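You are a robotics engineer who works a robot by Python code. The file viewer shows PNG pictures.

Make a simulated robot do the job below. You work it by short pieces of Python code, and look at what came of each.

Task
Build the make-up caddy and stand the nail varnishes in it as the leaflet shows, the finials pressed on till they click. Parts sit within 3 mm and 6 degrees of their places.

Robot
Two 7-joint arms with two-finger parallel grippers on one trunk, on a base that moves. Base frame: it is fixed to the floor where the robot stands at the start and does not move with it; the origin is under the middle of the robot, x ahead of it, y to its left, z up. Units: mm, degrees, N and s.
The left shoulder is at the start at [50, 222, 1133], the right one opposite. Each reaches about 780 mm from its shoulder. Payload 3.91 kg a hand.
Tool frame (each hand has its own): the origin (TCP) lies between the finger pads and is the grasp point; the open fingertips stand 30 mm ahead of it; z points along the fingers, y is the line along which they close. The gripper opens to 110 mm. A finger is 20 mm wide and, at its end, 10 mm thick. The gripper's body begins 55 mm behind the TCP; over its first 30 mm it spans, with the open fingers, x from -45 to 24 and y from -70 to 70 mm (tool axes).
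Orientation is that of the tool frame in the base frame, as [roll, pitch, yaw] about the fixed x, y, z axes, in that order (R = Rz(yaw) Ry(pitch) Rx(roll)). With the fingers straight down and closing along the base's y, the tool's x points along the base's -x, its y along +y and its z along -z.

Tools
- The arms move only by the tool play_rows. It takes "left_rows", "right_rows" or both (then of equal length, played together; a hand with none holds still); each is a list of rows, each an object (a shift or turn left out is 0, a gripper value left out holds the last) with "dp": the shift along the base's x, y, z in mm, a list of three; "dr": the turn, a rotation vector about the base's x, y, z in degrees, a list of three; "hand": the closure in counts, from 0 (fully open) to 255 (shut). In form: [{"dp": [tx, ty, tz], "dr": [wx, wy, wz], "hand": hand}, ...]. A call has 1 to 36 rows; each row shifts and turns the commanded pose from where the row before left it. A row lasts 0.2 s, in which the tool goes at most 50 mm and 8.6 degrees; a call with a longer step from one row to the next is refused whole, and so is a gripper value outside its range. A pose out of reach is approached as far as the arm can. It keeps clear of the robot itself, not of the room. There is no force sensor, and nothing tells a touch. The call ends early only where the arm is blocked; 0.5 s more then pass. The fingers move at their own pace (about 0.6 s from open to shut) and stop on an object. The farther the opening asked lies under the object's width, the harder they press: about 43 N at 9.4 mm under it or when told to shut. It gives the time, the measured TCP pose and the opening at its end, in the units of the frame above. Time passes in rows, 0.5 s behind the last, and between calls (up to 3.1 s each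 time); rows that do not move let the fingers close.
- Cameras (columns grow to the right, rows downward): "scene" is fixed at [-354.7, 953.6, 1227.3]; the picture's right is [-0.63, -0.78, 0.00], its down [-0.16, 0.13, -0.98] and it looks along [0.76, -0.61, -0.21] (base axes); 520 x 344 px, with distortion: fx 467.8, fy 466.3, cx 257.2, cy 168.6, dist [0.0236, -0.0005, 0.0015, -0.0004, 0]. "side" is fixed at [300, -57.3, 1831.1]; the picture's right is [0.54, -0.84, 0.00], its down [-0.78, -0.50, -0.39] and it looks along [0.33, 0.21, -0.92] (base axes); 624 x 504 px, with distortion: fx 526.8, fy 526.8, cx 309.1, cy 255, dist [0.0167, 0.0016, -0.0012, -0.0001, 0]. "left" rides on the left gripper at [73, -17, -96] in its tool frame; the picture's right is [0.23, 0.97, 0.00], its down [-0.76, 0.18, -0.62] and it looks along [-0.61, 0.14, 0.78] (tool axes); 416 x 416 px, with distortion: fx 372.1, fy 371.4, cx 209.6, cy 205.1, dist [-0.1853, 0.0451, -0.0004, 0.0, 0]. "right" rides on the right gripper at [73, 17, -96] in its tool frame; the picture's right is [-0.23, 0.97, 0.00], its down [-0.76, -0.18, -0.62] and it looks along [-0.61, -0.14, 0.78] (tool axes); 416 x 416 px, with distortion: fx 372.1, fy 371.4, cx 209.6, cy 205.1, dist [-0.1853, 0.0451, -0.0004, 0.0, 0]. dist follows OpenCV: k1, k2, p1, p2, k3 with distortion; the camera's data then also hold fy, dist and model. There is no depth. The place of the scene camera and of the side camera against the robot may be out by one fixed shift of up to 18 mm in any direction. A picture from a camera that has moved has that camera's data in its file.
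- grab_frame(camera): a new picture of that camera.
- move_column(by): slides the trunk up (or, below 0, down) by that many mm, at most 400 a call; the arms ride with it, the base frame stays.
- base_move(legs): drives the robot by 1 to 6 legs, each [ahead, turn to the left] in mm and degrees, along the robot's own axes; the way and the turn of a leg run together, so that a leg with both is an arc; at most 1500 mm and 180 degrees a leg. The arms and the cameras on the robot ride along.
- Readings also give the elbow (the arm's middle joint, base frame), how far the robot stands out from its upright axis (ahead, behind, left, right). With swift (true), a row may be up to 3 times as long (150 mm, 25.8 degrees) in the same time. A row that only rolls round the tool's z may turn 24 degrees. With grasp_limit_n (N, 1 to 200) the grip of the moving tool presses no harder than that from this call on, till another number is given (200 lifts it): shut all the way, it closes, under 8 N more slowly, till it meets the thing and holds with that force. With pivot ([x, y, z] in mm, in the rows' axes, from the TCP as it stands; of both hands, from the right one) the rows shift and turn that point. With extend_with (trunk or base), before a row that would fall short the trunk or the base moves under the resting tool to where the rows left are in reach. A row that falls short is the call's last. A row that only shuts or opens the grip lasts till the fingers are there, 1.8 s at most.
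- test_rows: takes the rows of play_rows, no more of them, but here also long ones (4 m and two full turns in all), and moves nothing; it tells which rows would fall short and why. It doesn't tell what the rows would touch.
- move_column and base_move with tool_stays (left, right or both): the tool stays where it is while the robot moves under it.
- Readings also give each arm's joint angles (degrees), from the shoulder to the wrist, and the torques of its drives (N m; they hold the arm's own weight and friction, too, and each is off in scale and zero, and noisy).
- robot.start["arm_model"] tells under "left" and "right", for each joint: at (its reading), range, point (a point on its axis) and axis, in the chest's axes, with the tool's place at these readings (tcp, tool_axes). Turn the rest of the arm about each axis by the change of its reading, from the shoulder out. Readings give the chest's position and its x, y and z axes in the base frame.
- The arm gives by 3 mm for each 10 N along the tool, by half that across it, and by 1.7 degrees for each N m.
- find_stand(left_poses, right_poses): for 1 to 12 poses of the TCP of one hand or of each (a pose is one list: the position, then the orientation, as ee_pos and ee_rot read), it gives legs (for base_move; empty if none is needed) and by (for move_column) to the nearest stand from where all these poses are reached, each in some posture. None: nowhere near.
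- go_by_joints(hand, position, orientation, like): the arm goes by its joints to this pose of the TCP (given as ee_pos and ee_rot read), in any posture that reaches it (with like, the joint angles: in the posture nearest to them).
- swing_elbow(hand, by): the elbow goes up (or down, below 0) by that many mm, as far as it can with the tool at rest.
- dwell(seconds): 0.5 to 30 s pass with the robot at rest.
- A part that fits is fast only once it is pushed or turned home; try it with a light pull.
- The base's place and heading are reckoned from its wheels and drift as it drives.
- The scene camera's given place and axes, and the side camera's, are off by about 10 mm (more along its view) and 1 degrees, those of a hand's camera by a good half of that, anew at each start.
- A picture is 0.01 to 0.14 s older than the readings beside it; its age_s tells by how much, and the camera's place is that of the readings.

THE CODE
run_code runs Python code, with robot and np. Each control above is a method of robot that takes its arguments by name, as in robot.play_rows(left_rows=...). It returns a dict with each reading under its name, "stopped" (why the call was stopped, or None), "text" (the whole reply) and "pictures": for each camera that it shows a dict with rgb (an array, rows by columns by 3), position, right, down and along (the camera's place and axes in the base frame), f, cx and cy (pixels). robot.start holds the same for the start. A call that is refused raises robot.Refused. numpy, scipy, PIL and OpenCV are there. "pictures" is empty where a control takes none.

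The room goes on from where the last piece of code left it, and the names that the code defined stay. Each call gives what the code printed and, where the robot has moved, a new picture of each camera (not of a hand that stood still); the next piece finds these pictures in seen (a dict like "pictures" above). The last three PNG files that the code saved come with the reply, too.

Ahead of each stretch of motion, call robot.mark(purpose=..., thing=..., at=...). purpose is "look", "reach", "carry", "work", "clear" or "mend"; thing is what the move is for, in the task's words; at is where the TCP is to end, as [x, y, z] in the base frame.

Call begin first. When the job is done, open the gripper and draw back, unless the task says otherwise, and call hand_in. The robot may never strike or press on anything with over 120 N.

Request:
begin()

```text
The code runs in /workdir/runs/start0.
t: 0.0
left_ee_pos: [256.8, 361.6, 1077.2]
left_ee_rot: [180.0, 0.1, -179.8]
left_width: 110.0
left_joint angles: [31.2, 118.2, -13.4, 130.2, 121.4, -89.4, 29.1]
left_joint torques: [1.97, 5.51, 4.77, -1.83, -0.02, -0.04, 0.15]
left_elbow: [-4.7, 490.5, 1261.2]
right_ee_pos: [276.3, 43.1, 1131.8]
right_ee_rot: [-180.0, 0.1, -180.0]
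right_width: 110.0
right_joint angles: [102.8, 1.9, -63.8, 102.8, -70.3, 112.2, -72.2]
right_joint torques: [10.97, 0.0, 6.12, -1.77, 0.17, -0.04, -0.11]
right_elbow: [339.5, -214.7, 1204.8]
trunk travel left (down, up): [-375.0, 107.0]
robot x, y, heading: [-0.2, -3.2, -0.0]
stands out: [401.0, 293.0, 560.0, 293.0]
chest position: [0.7, -0.1, 1132.4]
chest axes: [[1.0, 0.0, 0.0], [0.0, 1.0, 0.0], [0.0, 0.0, 1.0]]
at 0 s; pictures: scene, right, left, side
```

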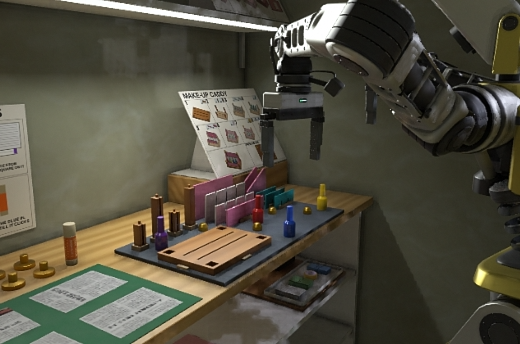

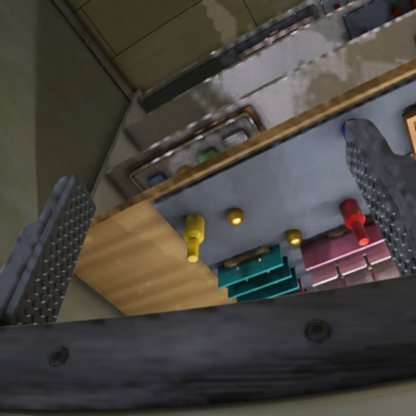

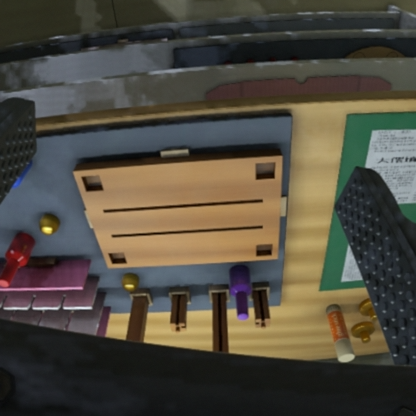

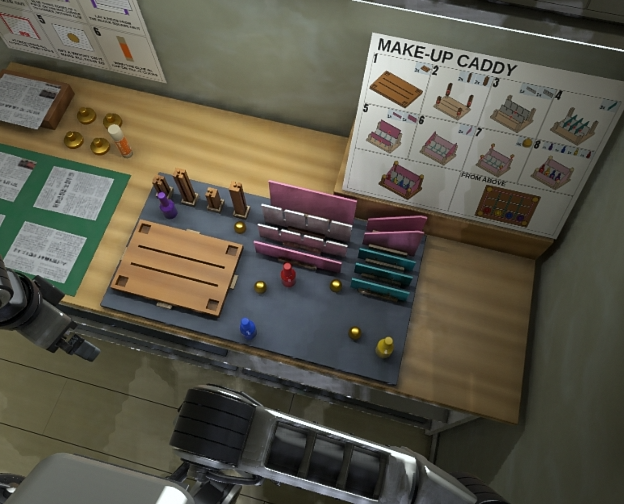

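```python
from PIL import Image
import cv2, os
print(robot.start.keys())
P0=robot.start['pictures']
for k,v in P0.items():
    print(k,{a:(b if a!='rgb' else b.shape) for a,b in v.items()})
def save(name,img,box=None,s=3):
    im=Image.fromarray(img)
    if box: im=im.crop(box)
    im=im.resize((int(im.width*s),int(im.height*s)),Image.LANCZOS)
    im.save(name)
save('leaf.png',P0['side']['rgb'],(335,25,624,245),5)
save('parts.png',P0['side']['rgb'],(90,150,440,395),4)
save('scene.png',P0['scene']['rgb'],(100,80,360,300),5)
print(robot.start['arm_model'])
print(os.listdir('.'))
```

```text
dict_keys(['stopped', 'text', 't', 'left_ee_pos', 'left_ee_rot', 'left_width', 'left_joint angles', 'left_joint torques', 'left_elbow', 'right_ee_pos', 'right_ee_rot', 'right_width', 'right_joint angles', 'right_joint torques', 'right_elbow', 'trunk travel left (down, up)', 'robot x, y, heading', 'stands out', 'chest position', 'chest axes', 'pictures', 'arm_model'])
scene {'position': array([-354.7,  953.6, 1227.3]), 'right': array([-0.6253, -0.7804,  0.    ]), 'down': array([-0.1637,  0.1312, -0.9777]), 'along': array([ 0.763 , -0.6114, -0.2098]), 'f': 467.8, 'cx': 257.2, 'cy': 168.6, 'fy': 466.3, 'dist': array([ 0.0236, -0.0005,  0.0015, -0.0004,  0.    ]), 'model': 'radial', 'age_s': 0.037, 'rgb': (344, 520, 3)}
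right {'position': array([ 203.7,   61. , 1227.9]), 'right': array([ 2.266e-01,  9.740e-01, -3.000e-04]), 'down': array([ 0.7626, -0.1772,  0.6221]), 'along': array([ 0.6059, -0.1412, -0.7829]), 'f': 372.1, 'cx': 209.6, 'cy': 205.1, 'fy': 371.4, 'dist': array([-0.1853,  0.0451, -0.0004,  0.    ,  0.    ]), 'model': 'radial', 'age_s': 0.026, 'rgb': (416, 416, 3)}
left {'position': array([ 184.7,  343.5, 1172.9]), 'right': array([-2.297e-01,  9.733e-01, -1.000e-04]), 'down': array([0.761 , 0.1797, 0.6233]), 'along': array([ 0.6067,  0.1431, -0.7819]), 'f': 372.1, 'cx': 209.6, 'cy': 205.1, 'fy': 371.4, 'dist': array([-0.1853,  0.0451, -0.0004,  0.    ,  0.    ]), 'model': 'radial', 'age_s': 0.048, 'rgb': (416, 416, 3)}
side {'position': array([ 300. ,  -57.3, 1831.1]), 'right': array([ 0.5384, -0.8427,  0.    ]), 'down': array([-0.7773, -0.4967, -0.3861]), 'along': array([ 0.3253,  0.2079, -0.9225]), 'f': 526.8, 'cx': 309.1, 'cy': 255.0, 'fy': 526.8, 'dist': array([ 0.0167,  0.0016, -0.0012, -0.0001,  0.    ]), 'model': 'radial', 'age_s': 0.032, 'rgb': (504, 624, 3)}
{'left': {'at': [31.21, 118.18, -13.36, 130.21, 121.4, -89.44, 29.14], 'range': [[-66.0, 170.0], [-23.0, 147.0], [-147.0, 147.0], [2.0, 144.0], [-164.0, 164.0], [-115.0, 115.0], [-172.0, 172.0]], 'point': [[50.0, 157.8, 0.0], [50.0, 222.2, 0.0], [28.2, 300.9, 36.1], [-4.1, 486.7, 126.8], [84.9, 456.8, 136.4], [256.0, 361.7, 134.7], [256.1, 361.7, 79.7]], 'axis': [[0.0, -1.0, 0.0], [0.8553, 0.0, 0.5181], [0.2447, -0.8815, -0.4039], [0.2468, 0.4595, -0.8532], [-0.874, 0.4858, 0.0088], [-0.4858, -0.8741, -0.0006], [-0.0012, 0.0, 1.0]], 'slides': [False, False, False, False, False, False, False], 'tcp': [256.3, 361.7, -55.3], 'tool_axes': [[-1.0, -0.0013, -0.0012], [-0.0013, 1.0, 0.0], [0.0012, 0.0, -1.0]]}, 'right':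 {'at': [102.77, 1.88, -63.75, 102.75, -70.3, 112.23, -72.22], 'range': [[-66.0, 170.0], [-23.0, 147.0], [-147.0, 147.0], [2.0, 144.0], [-164.0, 164.0], [-115.0, 115.0], [-172.0, 172.0]], 'point': [[50.0, -157.8, 0.0], [50.0, -222.2, 0.0], [137.0, -225.2, 19.7], [338.7, -214.1, 74.5], [331.4, -129.5, 115.6], [276.0, 43.1, 189.7], [276.0, 43.1, 134.7]], 'axis': [[0.0, -1.0, 0.0], [0.2211, 0.0, -0.9752], [0.9747, -0.0328, 0.221], [-0.2125, -0.442, 0.8715], [-0.2825, 0.8815, 0.3783], [-0.9523, -0.3052, -0.0001], [0.0001, 0.0, -1.0]], 'slides': [False, False, False, False, False, False, False], 'tcp': [276.1, 43.1, -0.3], 'tool_axes': [[-1.0, 0.0002, -0.0001], [0.0002, 1.0, 0.0], [0.0001, 0.0, -1.0]]}}
['now.json', '.link', 'leaf.png', '.new', 'parts.png', '.mark', 'scene.png', '.shown', 'printed.txt', 'pics']
at 0 s; pictures: leaf.png, parts.png, scene.png
```

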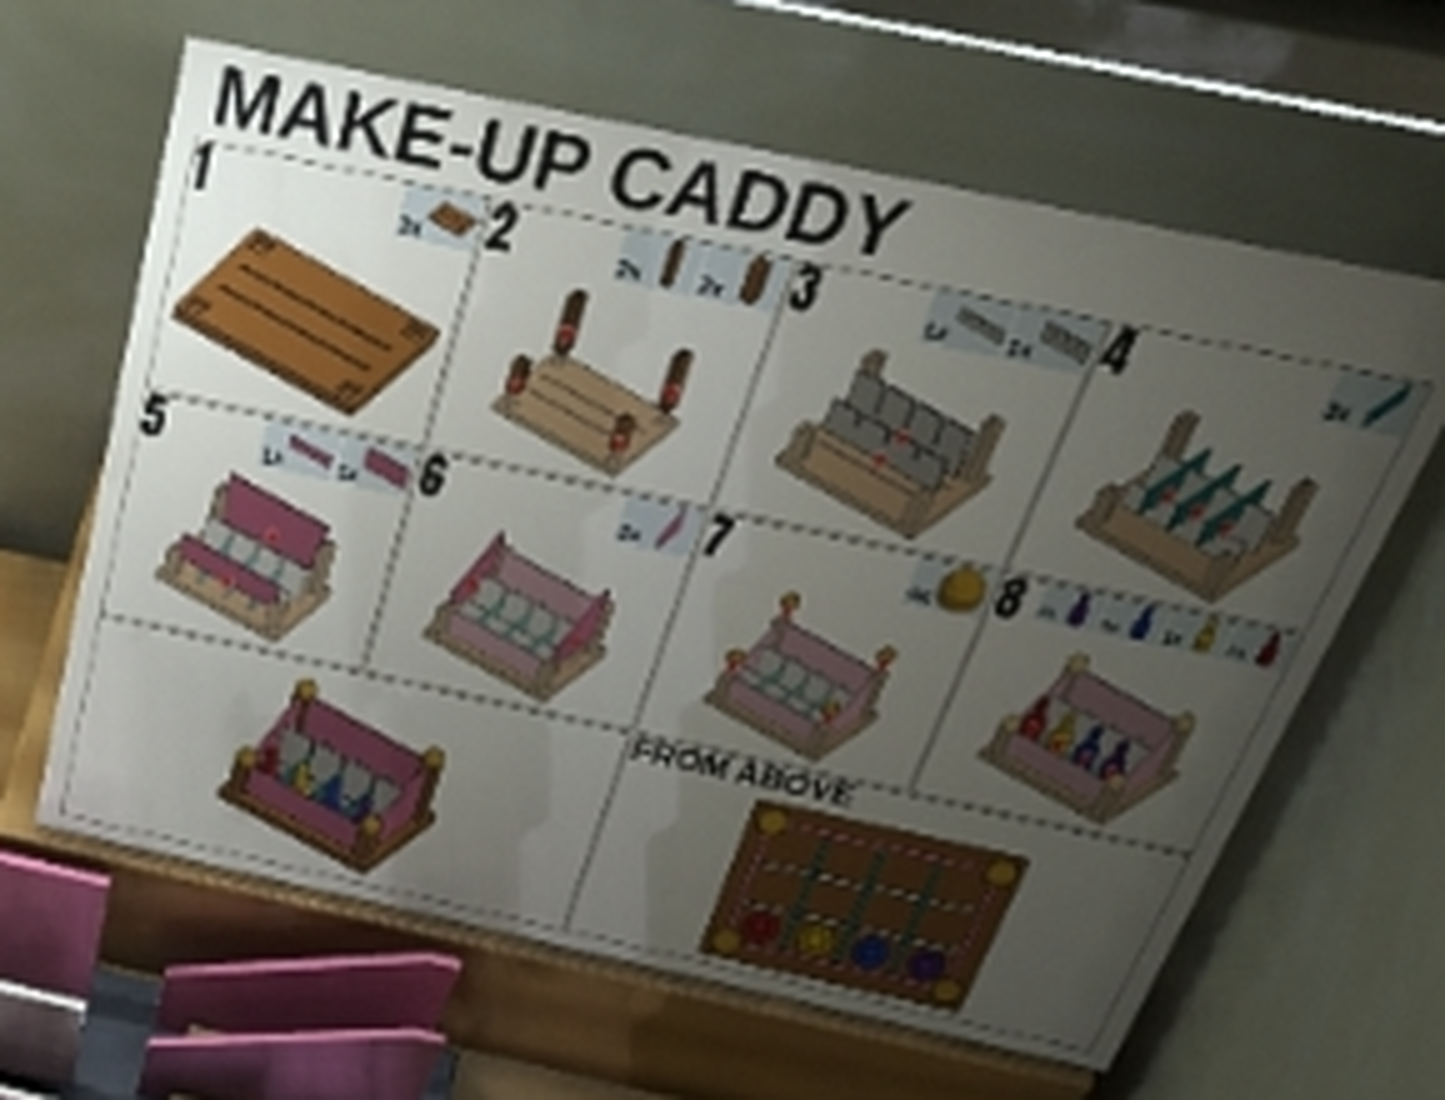

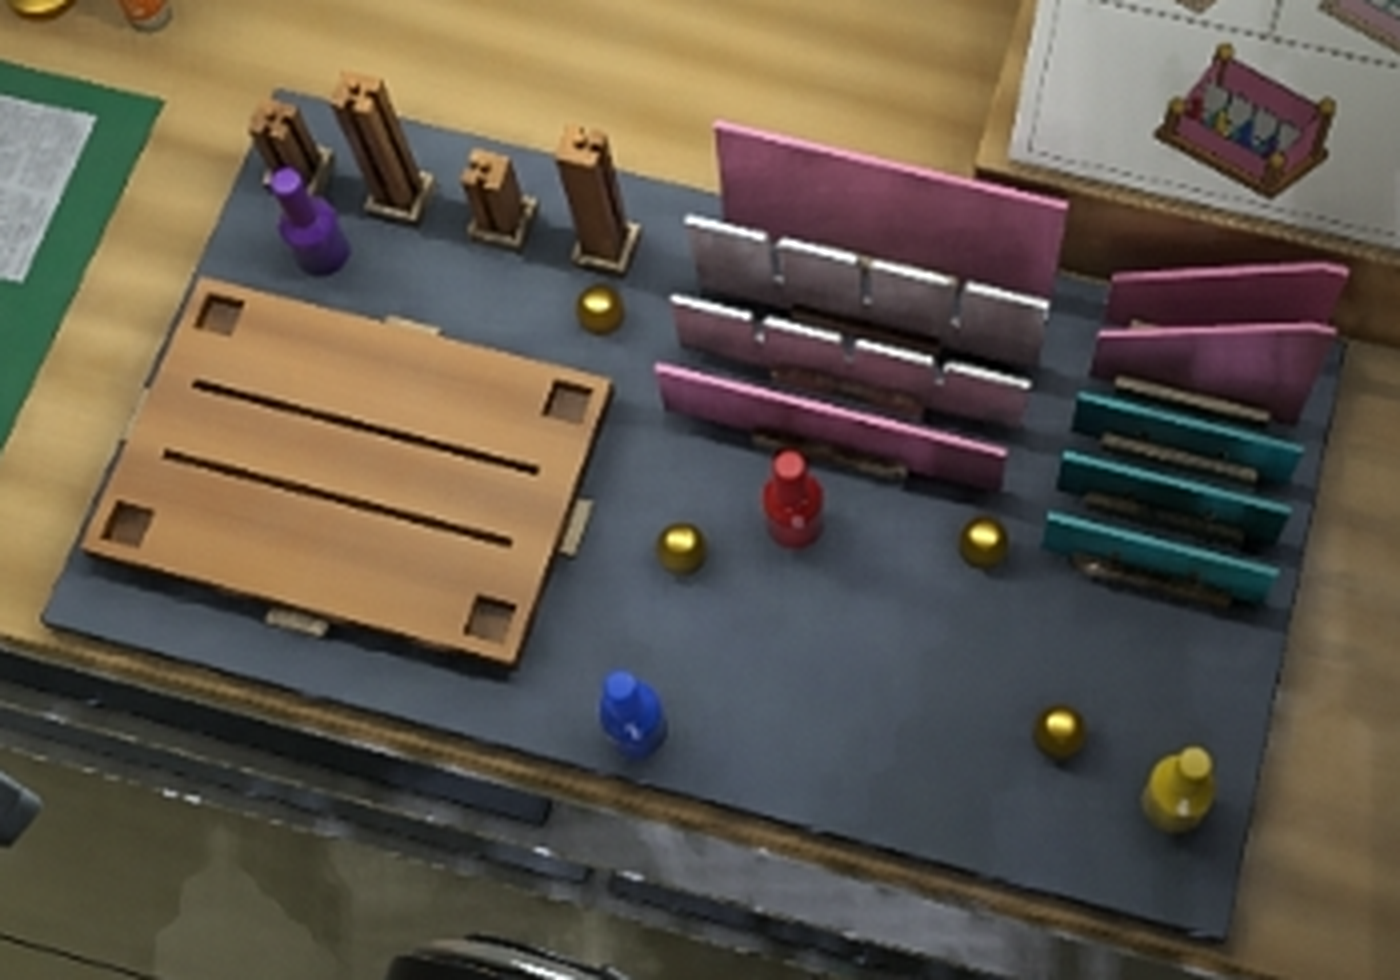

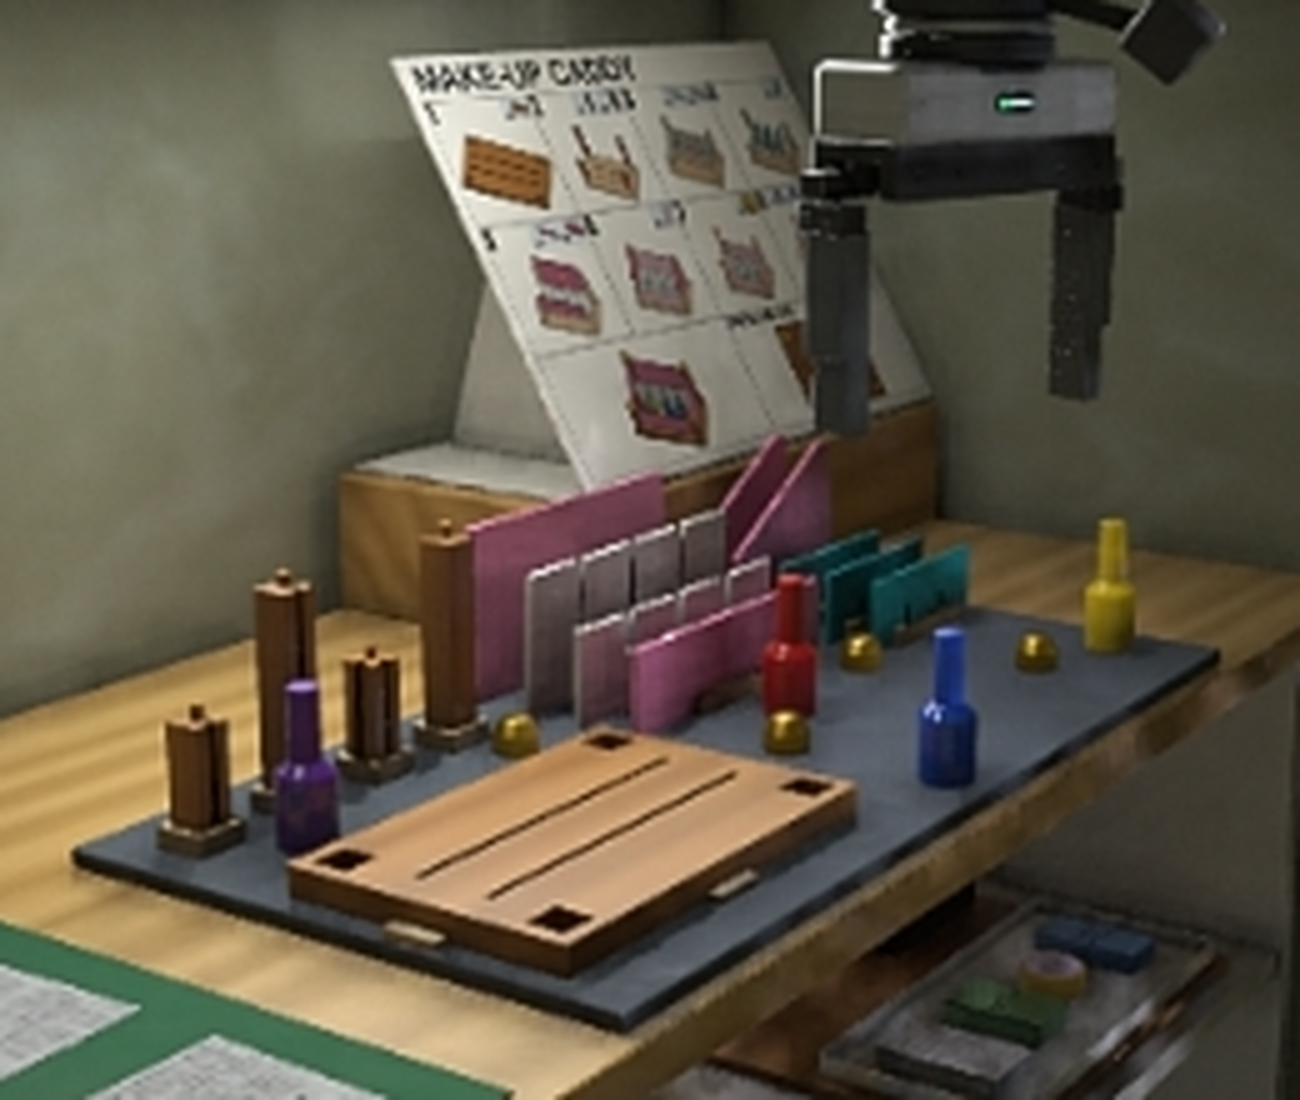

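```python
from scipy.spatial.transform import Rotation as Rot
from PIL import ImageDraw
import copy
def K(c): return np.array([[c['f'],0,c['cx']],[0,c['fy'],c['cy']],[0,0,1.]])
def Rc(c):
    M=np.array([c['right'],c['down'],c['along']],float)
    u,s,vt=np.linalg.svd(M); return u@vt
def proj(c,X):
    X=np.atleast_2d(np.array(X,float))
    Y=(X-c['position'])@Rc(c).T
    x=Y[:,0]/Y[:,2]; y=Y[:,1]/Y[:,2]
    k1,k2,p1,p2,k3=c['dist']; r2=x*x+y*y
    d=1+k1*r2+k2*r2**2+k3*r2**3
    xd=x*d+2*p1*x*y+p2*(r2+2*x*x); yd=y*d+p1*(r2+2*y*y)+2*p2*x*y
    return np.c_[c['f']*xd+c['cx'],c['fy']*yd+c['cy']]
def ray(c,uv):
    uv=np.array(uv,float).reshape(-1,1,2)
    n=cv2.undistortPointsIter(uv,K(c),np.array(c['dist'],float),None,None,(cv2.TERM_CRITERIA_COUNT|cv2.TERM_CRITERIA_EPS,100,1e-10)).reshape(-1,2)
    d=np.c_[n,np.ones(len(n))]@Rc(c)
    return d/np.linalg.norm(d,axis=1)[:,None]
def onz(c,uv,z):
    d=ray(c,uv); t=(z-c['position'][2])/d[:,2]
    return c['position']+d*t[:,None]
def tri(obs):
    A=np.zeros((3,3));b=np.zeros(3)
    for c,uv in obs:
        d=ray(c,uv)[0]; M=np.eye(3)-np.outer(d,d); A+=M; b+=M@c['position']
    X=np.linalg.solve(A,b)
    return X,[np.round(proj(c,X)[0]-np.array(uv),2) for c,uv in obs]
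def zoom(name,img,box,s=6,grid=10,pts=None,gain=1.0,interp=Image.BICUBIC):
    # pixel centre (u,v) maps to ((u-x0+.5)*s,(v-y0+.5)*s)
    a=np.clip((img.astype(float)/255)**(1/gain)*255,0,255).astype(np.uint8)
    im=Image.fromarray(a).crop(box)
    im=im.resize((im.width*s,im.height*s),interp)
    d=ImageDraw.Draw(im)
    x0,y0,x1,y1=box
    if grid:
        for u in range((x0//grid+1)*grid,x1,grid):
            X=(u-x0+.5)*s; d.line([(X,0),(X,8)],fill=(255,255,0)); d.text((X+2,8),str(u),fill=(255,255,0))
        for v in range((y0//grid+1)*grid,y1,grid):
            Y=(v-y0+.5)*s; d.line([(0,Y),(8,Y)],fill=(255,255,0)); d.text((10,Y-4),str(v),fill=(255,255,0))
    if pts is not None:
        for u,v in pts:
            X=(u-x0+.5)*s;Y=(v-y0+.5)*s
            d.line([(X-4,Y),(X+4,Y)],fill=(0,255,0));d.line([(X,Y-4),(X,Y+4)],fill=(0,255,0))
    if name: im.save(name)
    return im
fr=[robot.grab_frame(camera='side') for i in range(3)]
print(fr[0].keys(), fr[0]['text'])
a=[f['pictures']['side']['rgb'].astype(float) for f in fr]
print(np.std(a[0]-a[1]),np.std(a[0]-P0['side']['rgb']))
zoom('l.png',P0['left']['rgb'],(0,80,416,380),3,20)
zoom('r.png',P0['right']['rgb'],(130,120,416,320),5,20,gain=1.3)
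```

```text
dict_keys(['stopped', 'text', 'taken', 'pictures']) taken
1.0794989183449013 1.0809382525594515
at 0 s; pictures: l.png, r.png
```

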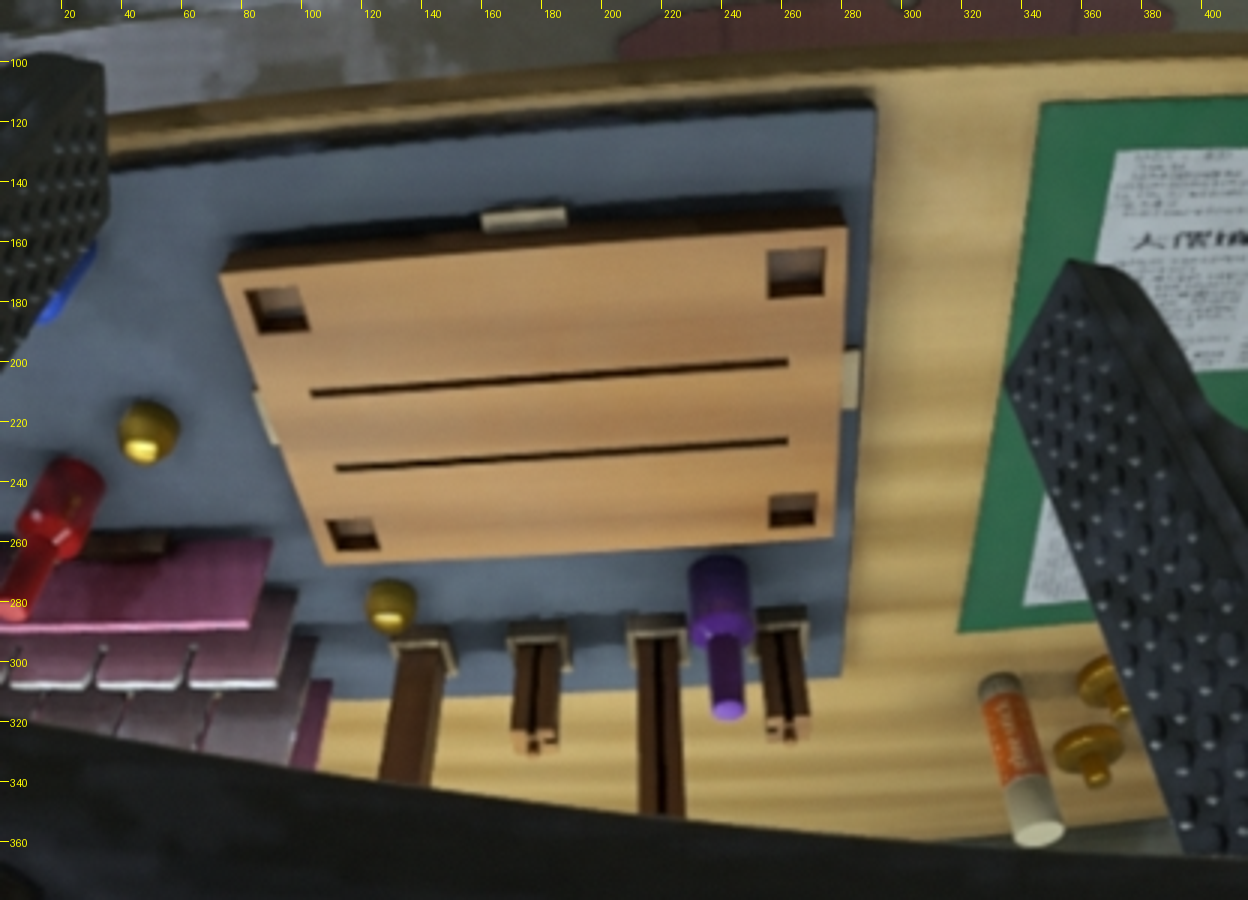

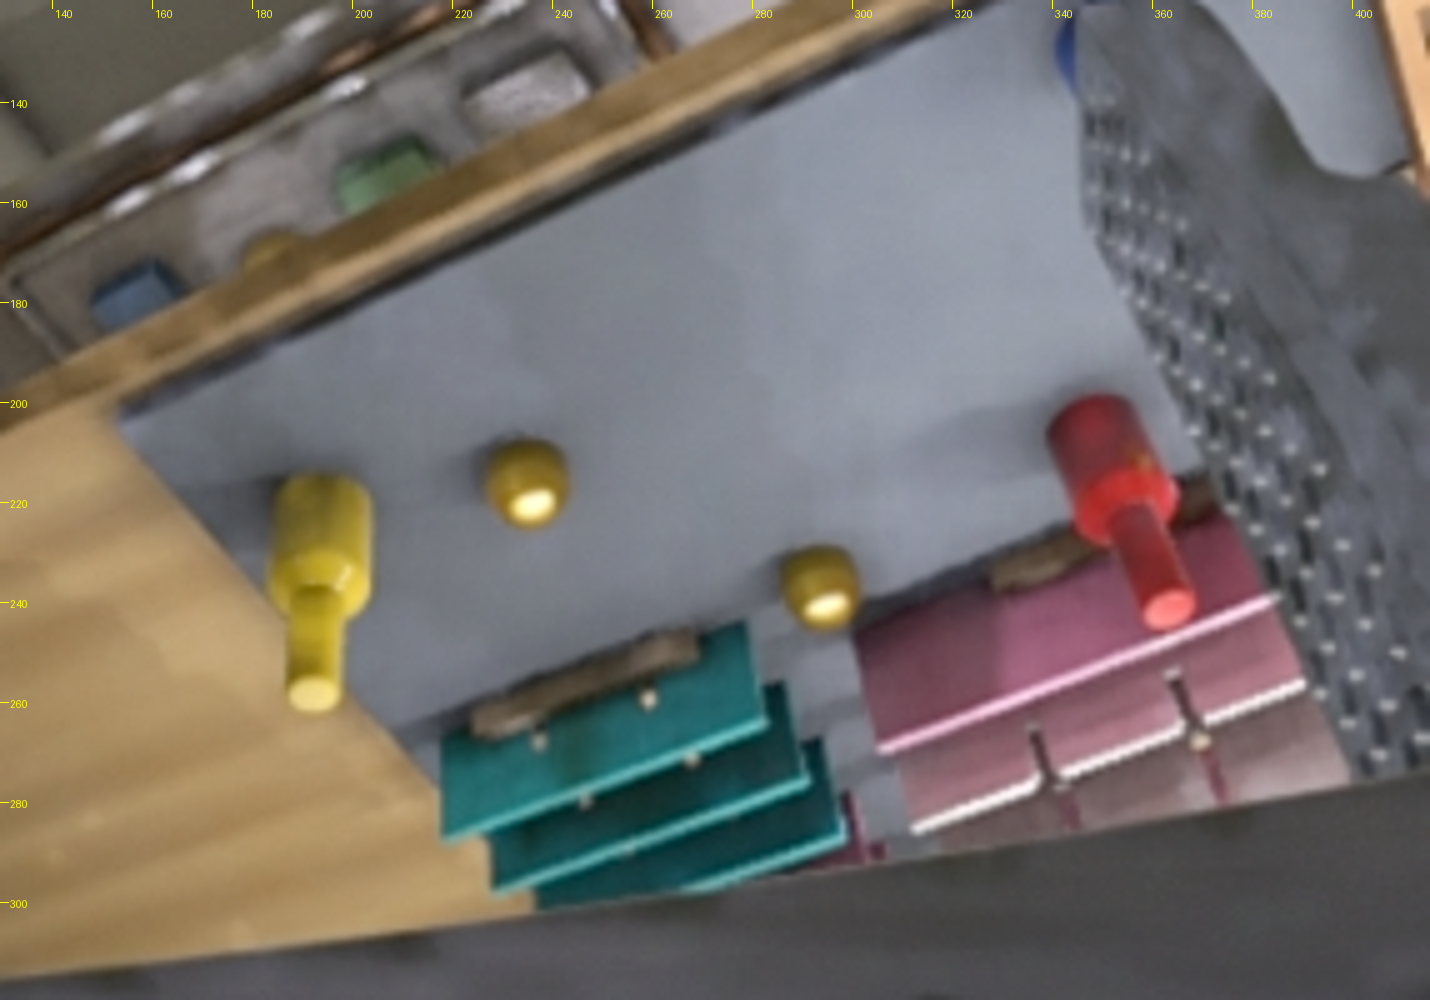

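```python
def avg(cam,n=4):
    fs=[robot.grab_frame(camera=cam)['pictures'][cam] for i in range(n)]
    c=dict(fs[-1]); c['rgb']=np.round(np.mean([f['rgb'].astype(float) for f in fs],0)).astype(np.uint8); return c
A0={k:avg(k,6) for k in ['side','scene','left','right']}
for k in A0: print(k,A0[k]['position'],A0[k]['right'],A0[k]['along'])
img=A0['side']['rgb']
# rectify leaflet
src=np.float32([[372.0,32.5],[640,81],[555.5,239],[342.5,191]])
W,H=1500,1100
Hm=cv2.getPerspectiveTransform(src,np.float32([[0,0],[W,0],[W,H],[0,H]]))
w=cv2.warpPerspective(img,Hm,(W,H),flags=cv2.INTER_LANCZOS4)
w=np.clip((w/255.)**0.75*300,0,255).astype(np.uint8)
Image.fromarray(w).save('leafr.png')
zoom('posts.png',img,(140,155,270,240),11,10,gain=1.3)
zoom('posts2.png',A0['scene']['rgb'],(120,170,230,265),13,10,gain=1.5)
```

```text
side [ 300.   -57.3 1831.1] [ 0.5384 -0.8427  0.    ] [ 0.3253  0.2079 -0.9225]
scene [-354.7  953.6 1227.3] [-0.6253 -0.7804  0.    ] [ 0.763  -0.6114 -0.2098]
left [ 184.7  343.5 1172.9] [-2.297e-01  9.733e-01 -1.000e-04] [ 0.6067  0.1431 -0.7819]
right [ 203.7   61.  1227.9] [ 2.266e-01  9.740e-01 -3.000e-04] [ 0.6059 -0.1412 -0.7829]
at 0 s; pictures: leafr.png, posts.png, posts2.png
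```

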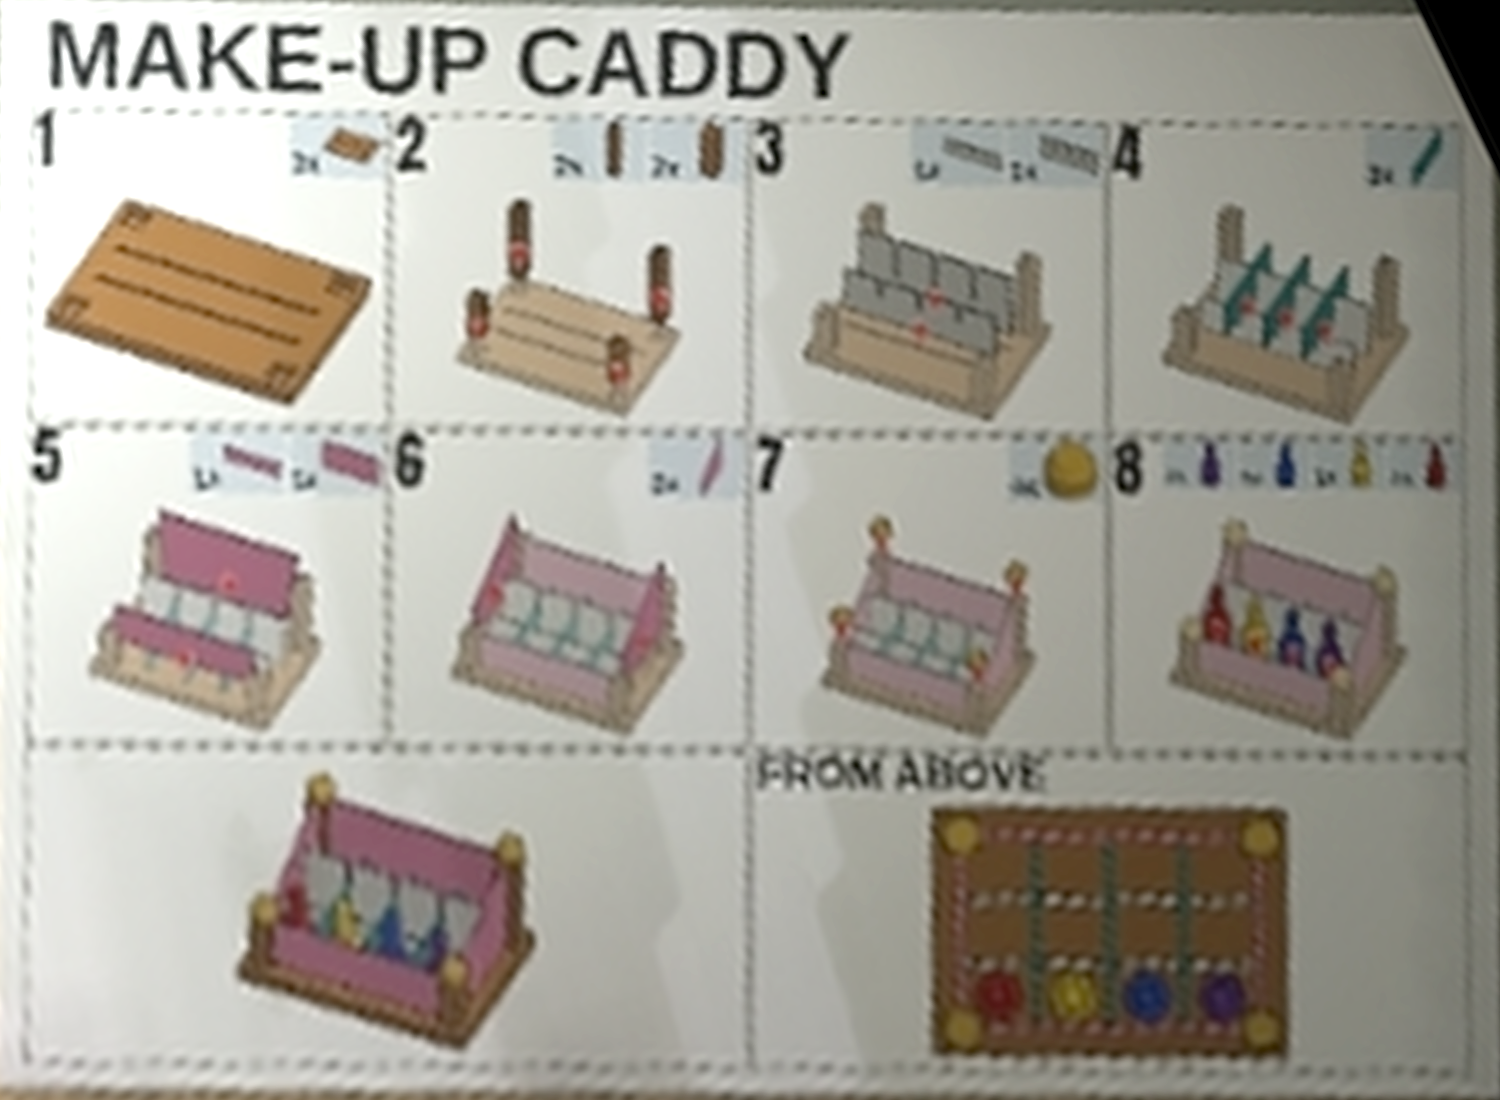

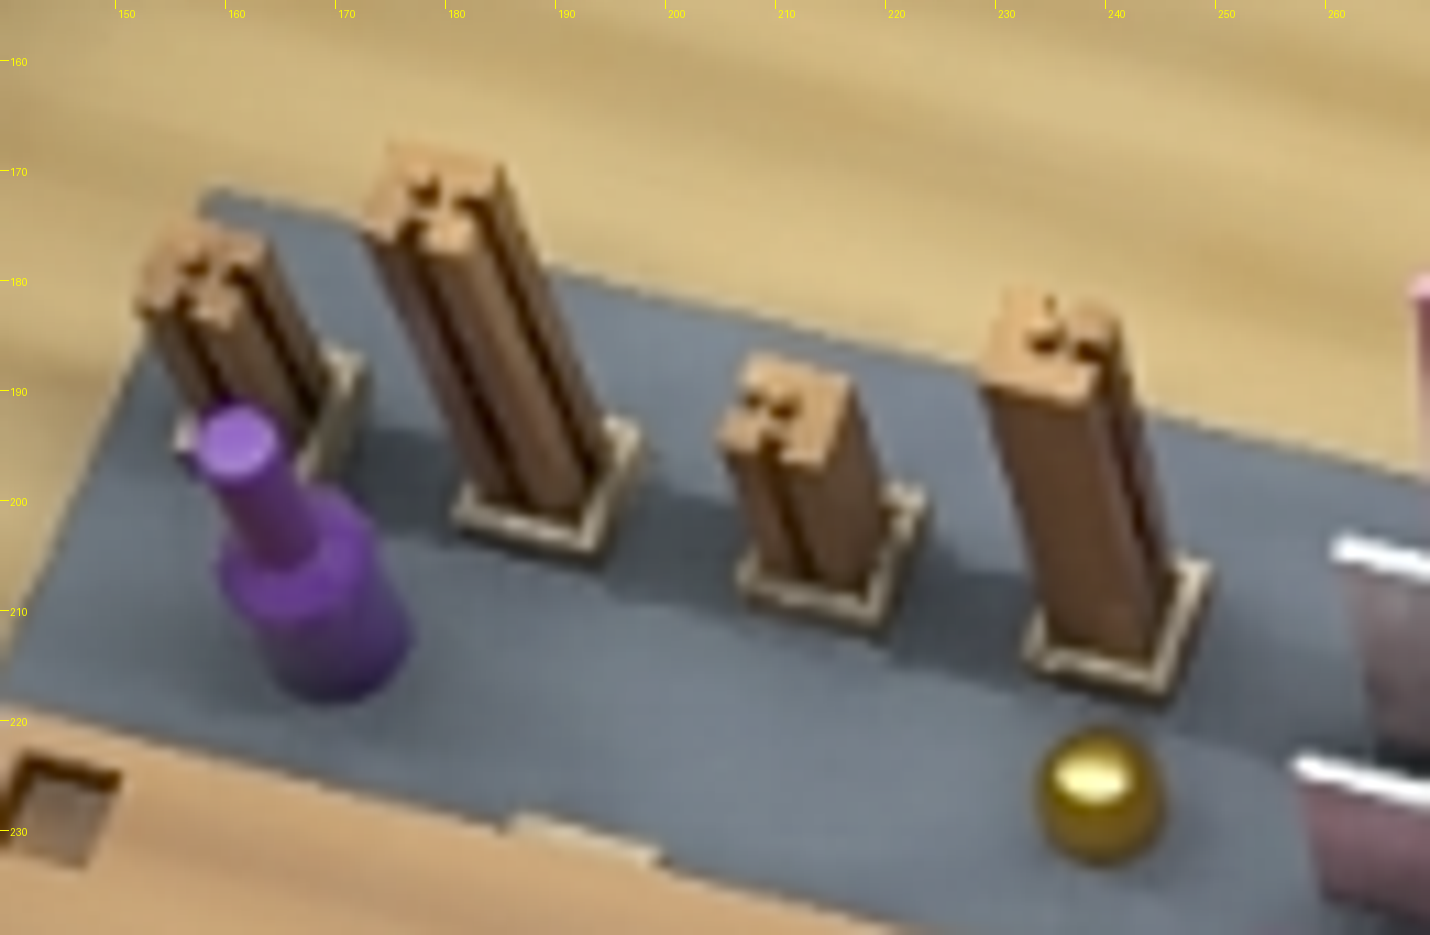

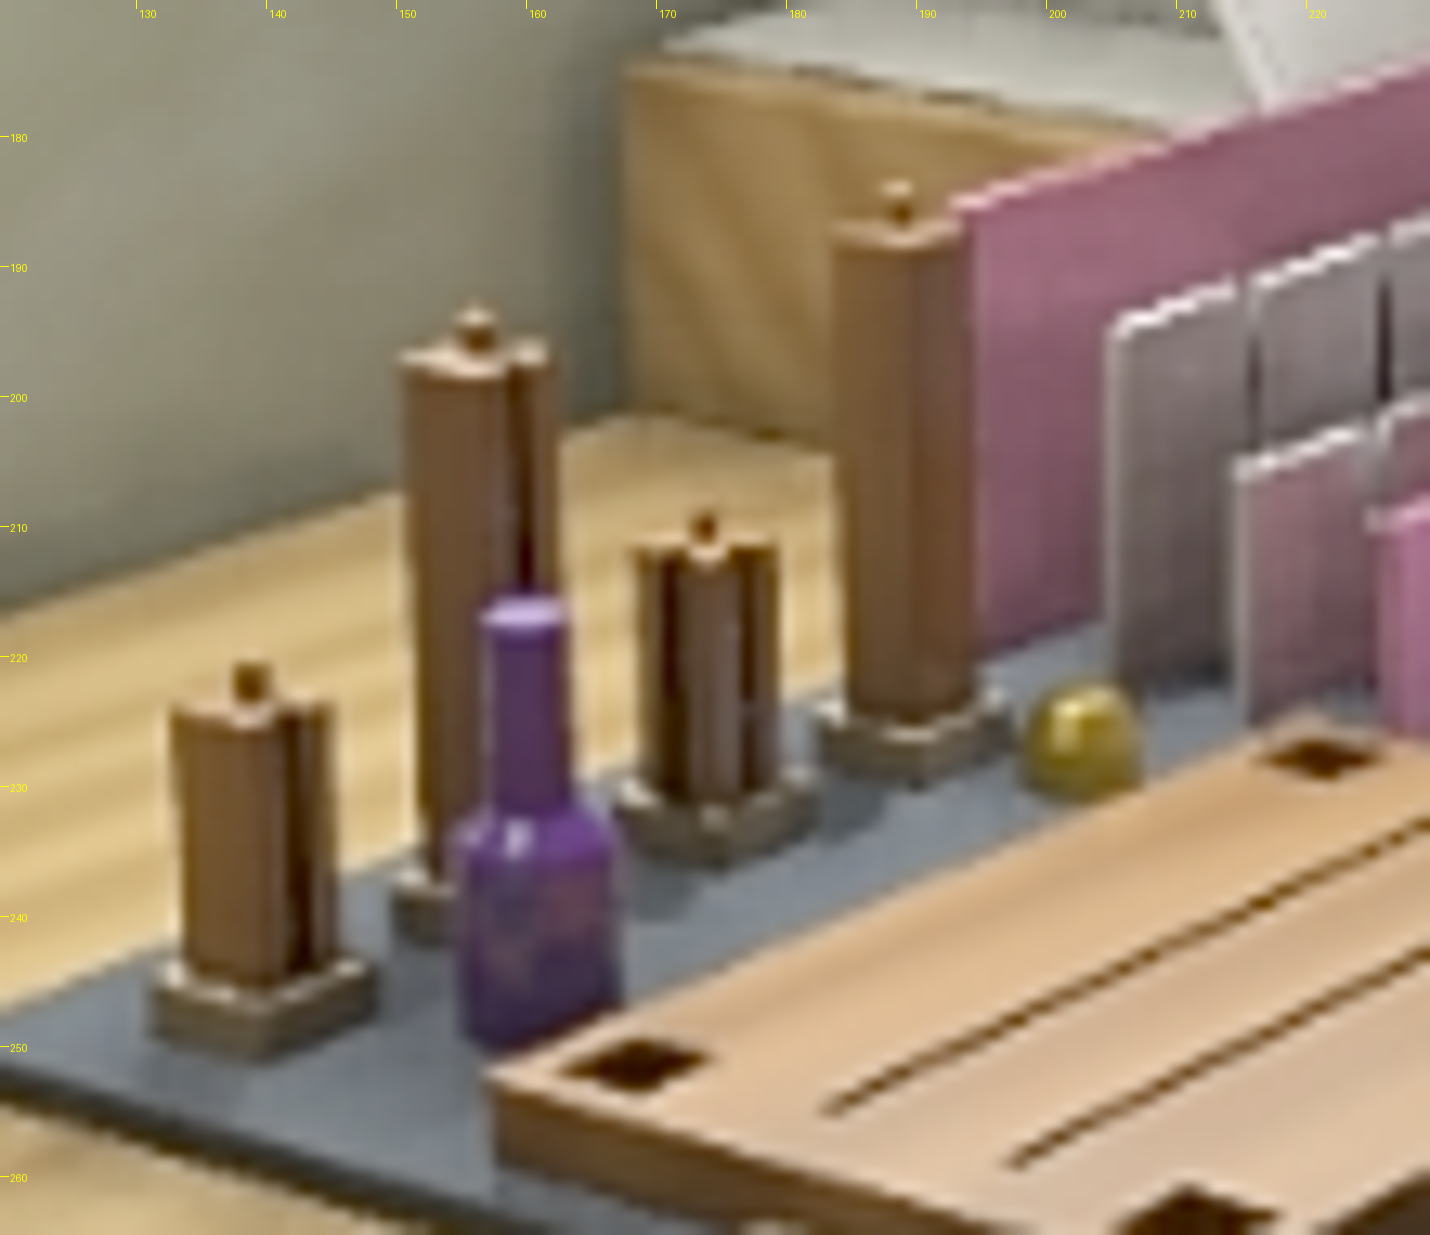

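```python
zoom('a.png',A0['side']['rgb'],(95,205,255,325),9,10,gain=1.2)
zoom('b.png',A0['scene']['rgb'],(140,210,290,290),10,10,gain=1.3)
zoom('c.png',A0['left']['rgb'],(60,135,300,345),6,10,gain=1.3)
```

```text
at 0 s; pictures: a.png, b.png, c.png
```

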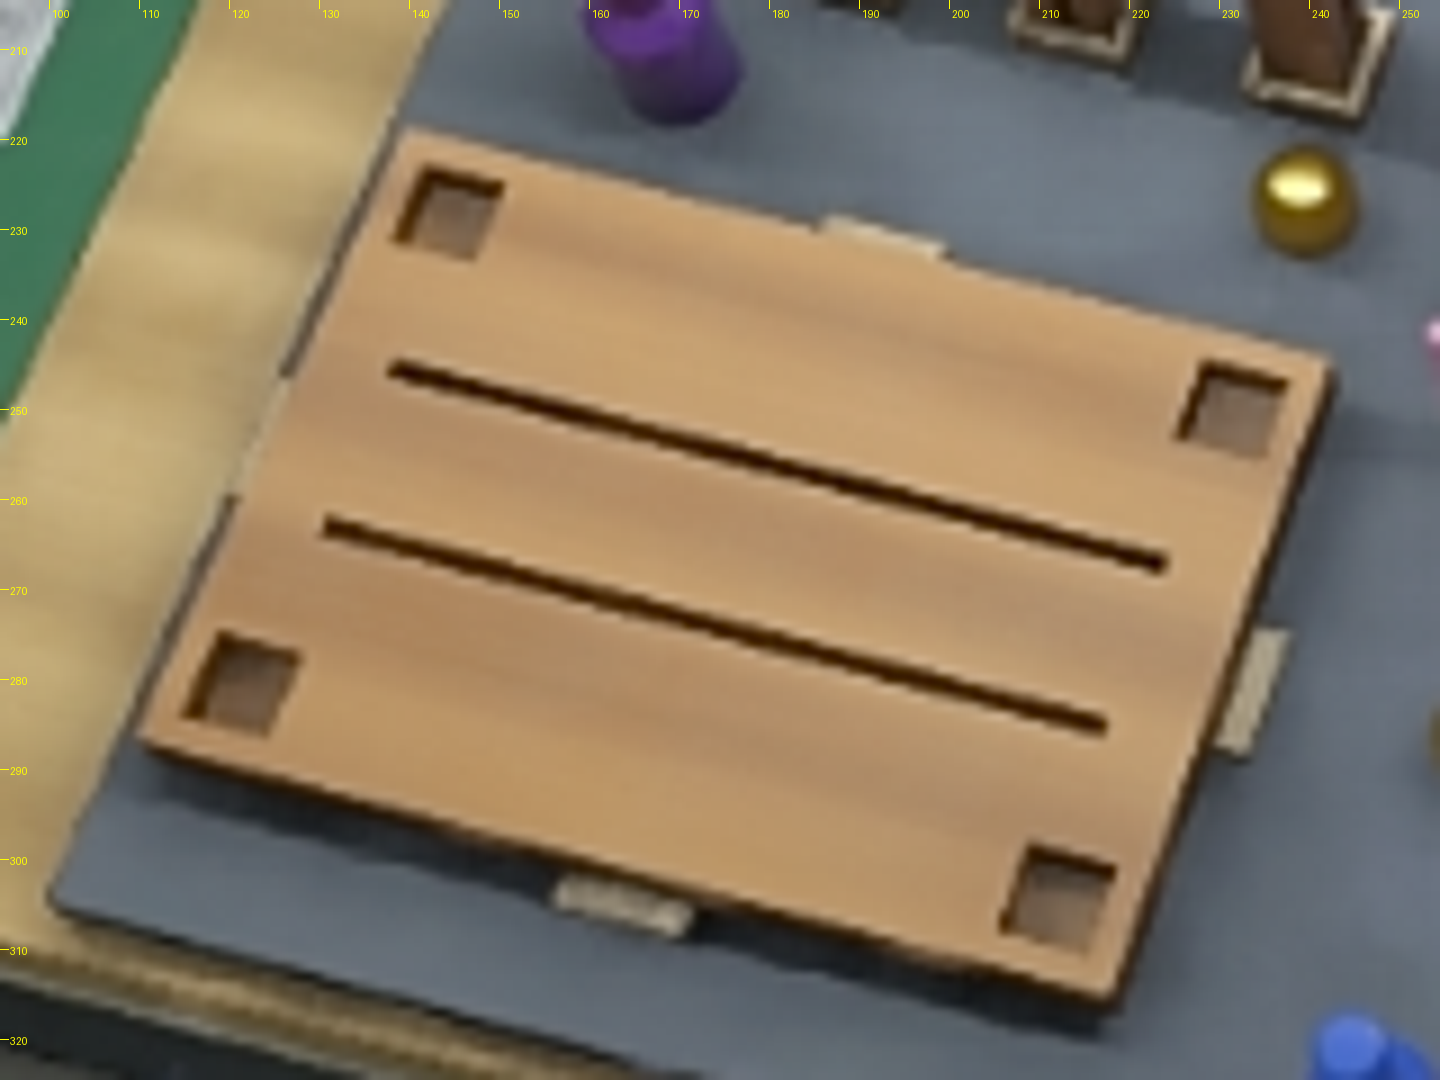

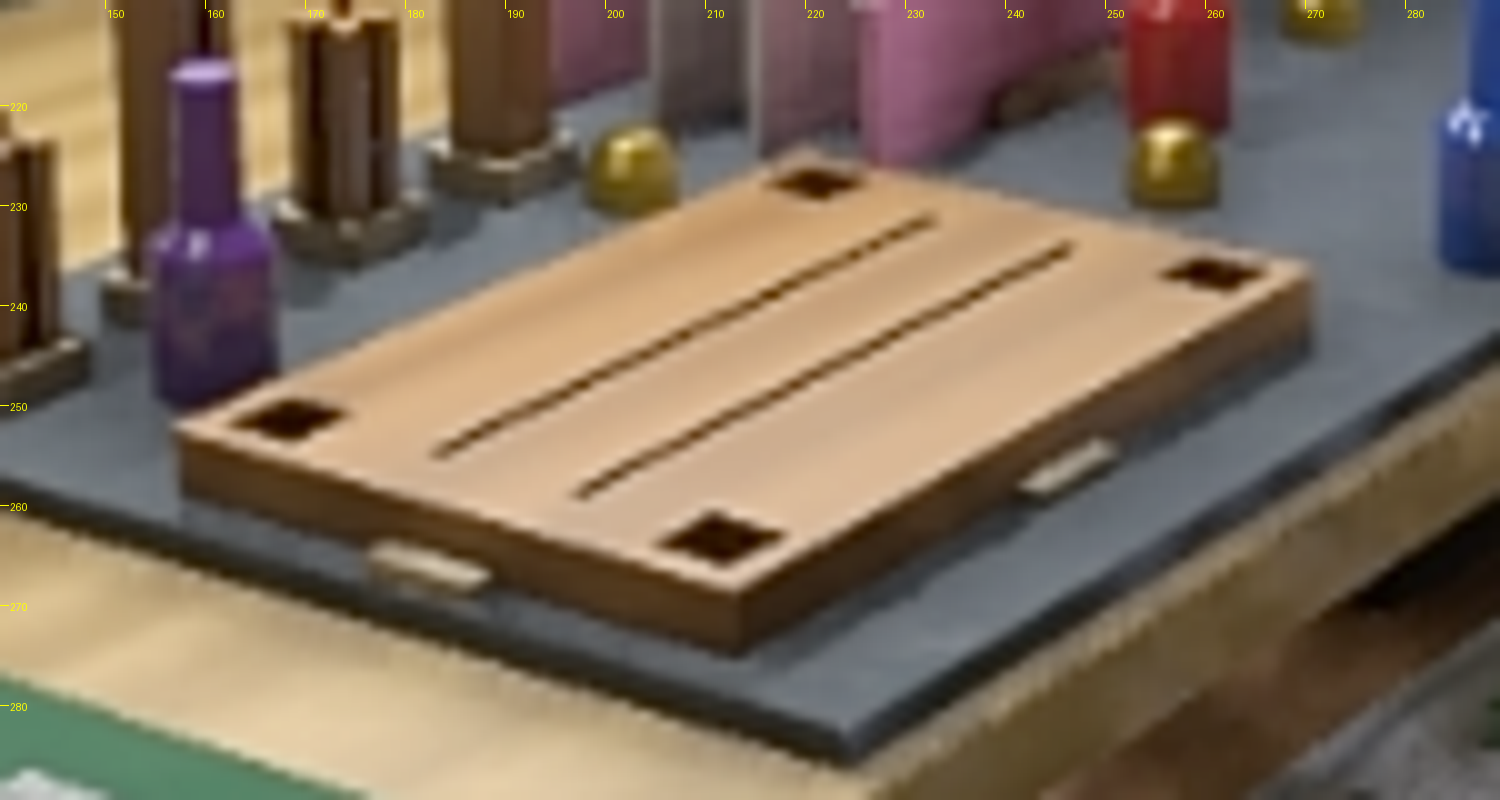

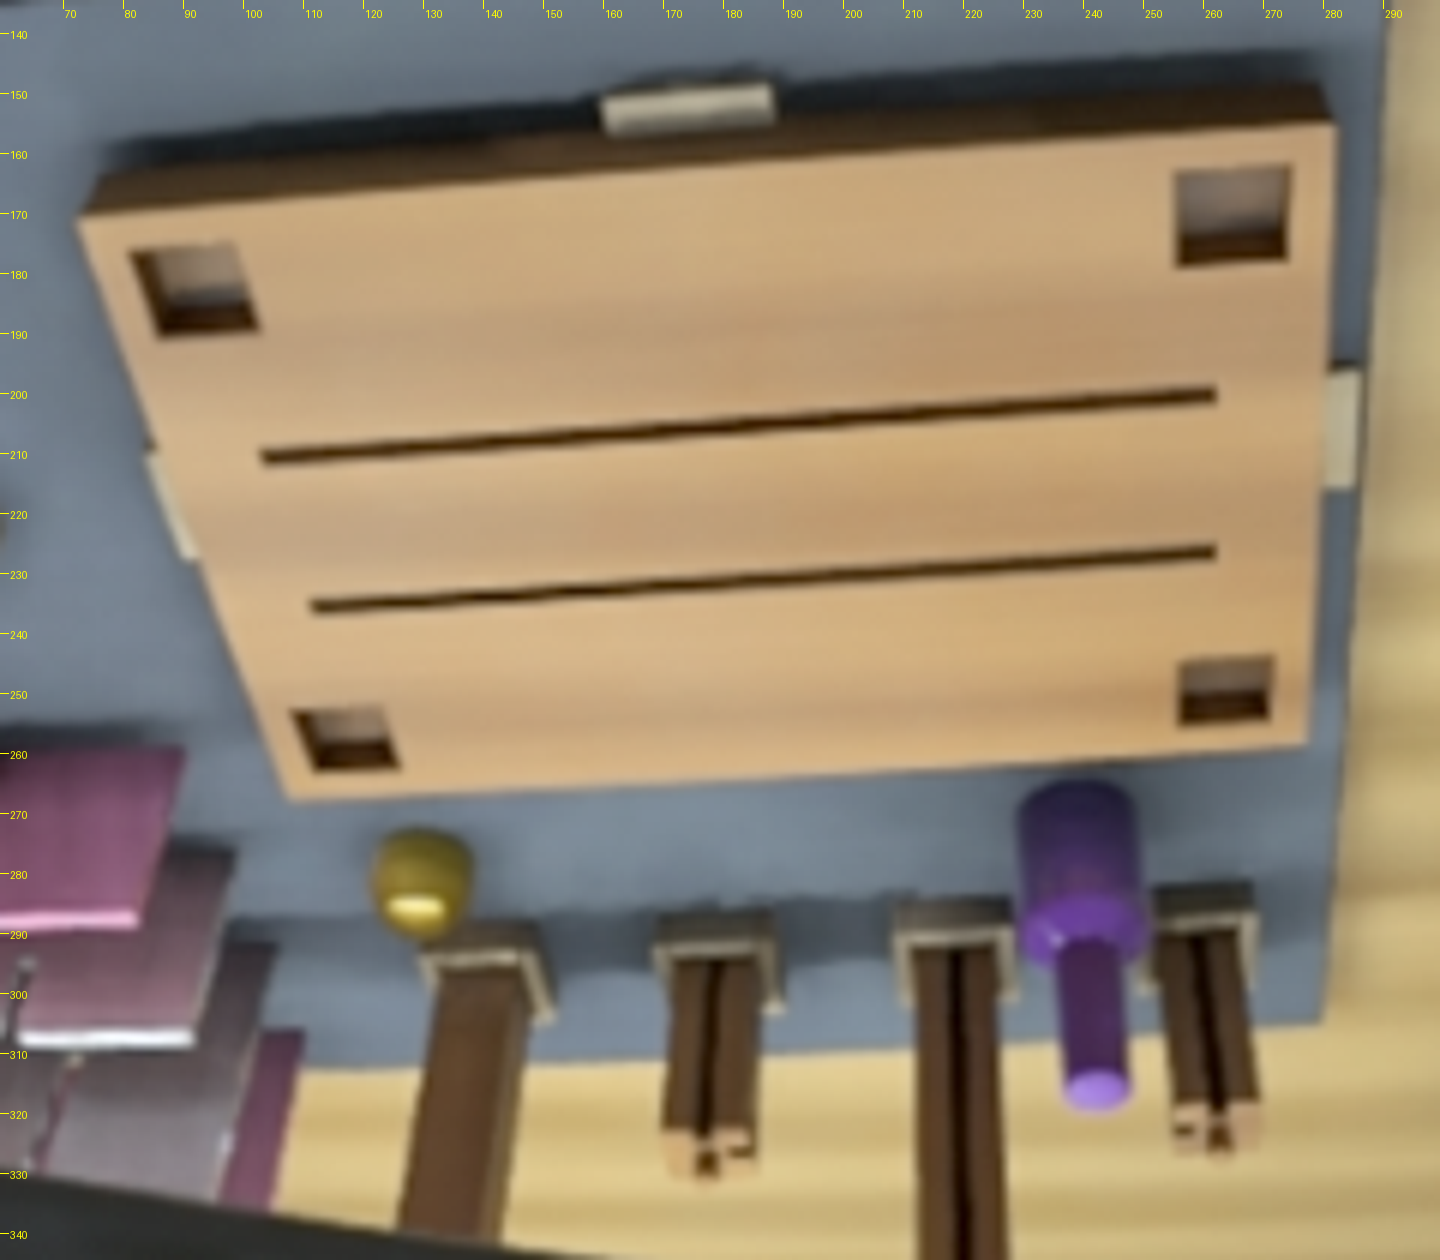

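```python
zoom('a.png',A0['side']['rgb'],(235,170,440,390),7,10,gain=1.3)
zoom('b.png',A0['scene']['rgb'],(185,160,350,250),9,10,gain=1.5)
zoom('c.png',A0['right']['rgb'],(140,180,410,310),5,10,gain=1.3)
```

```text
at 0 s; pictures: a.png, b.png, c.png
```

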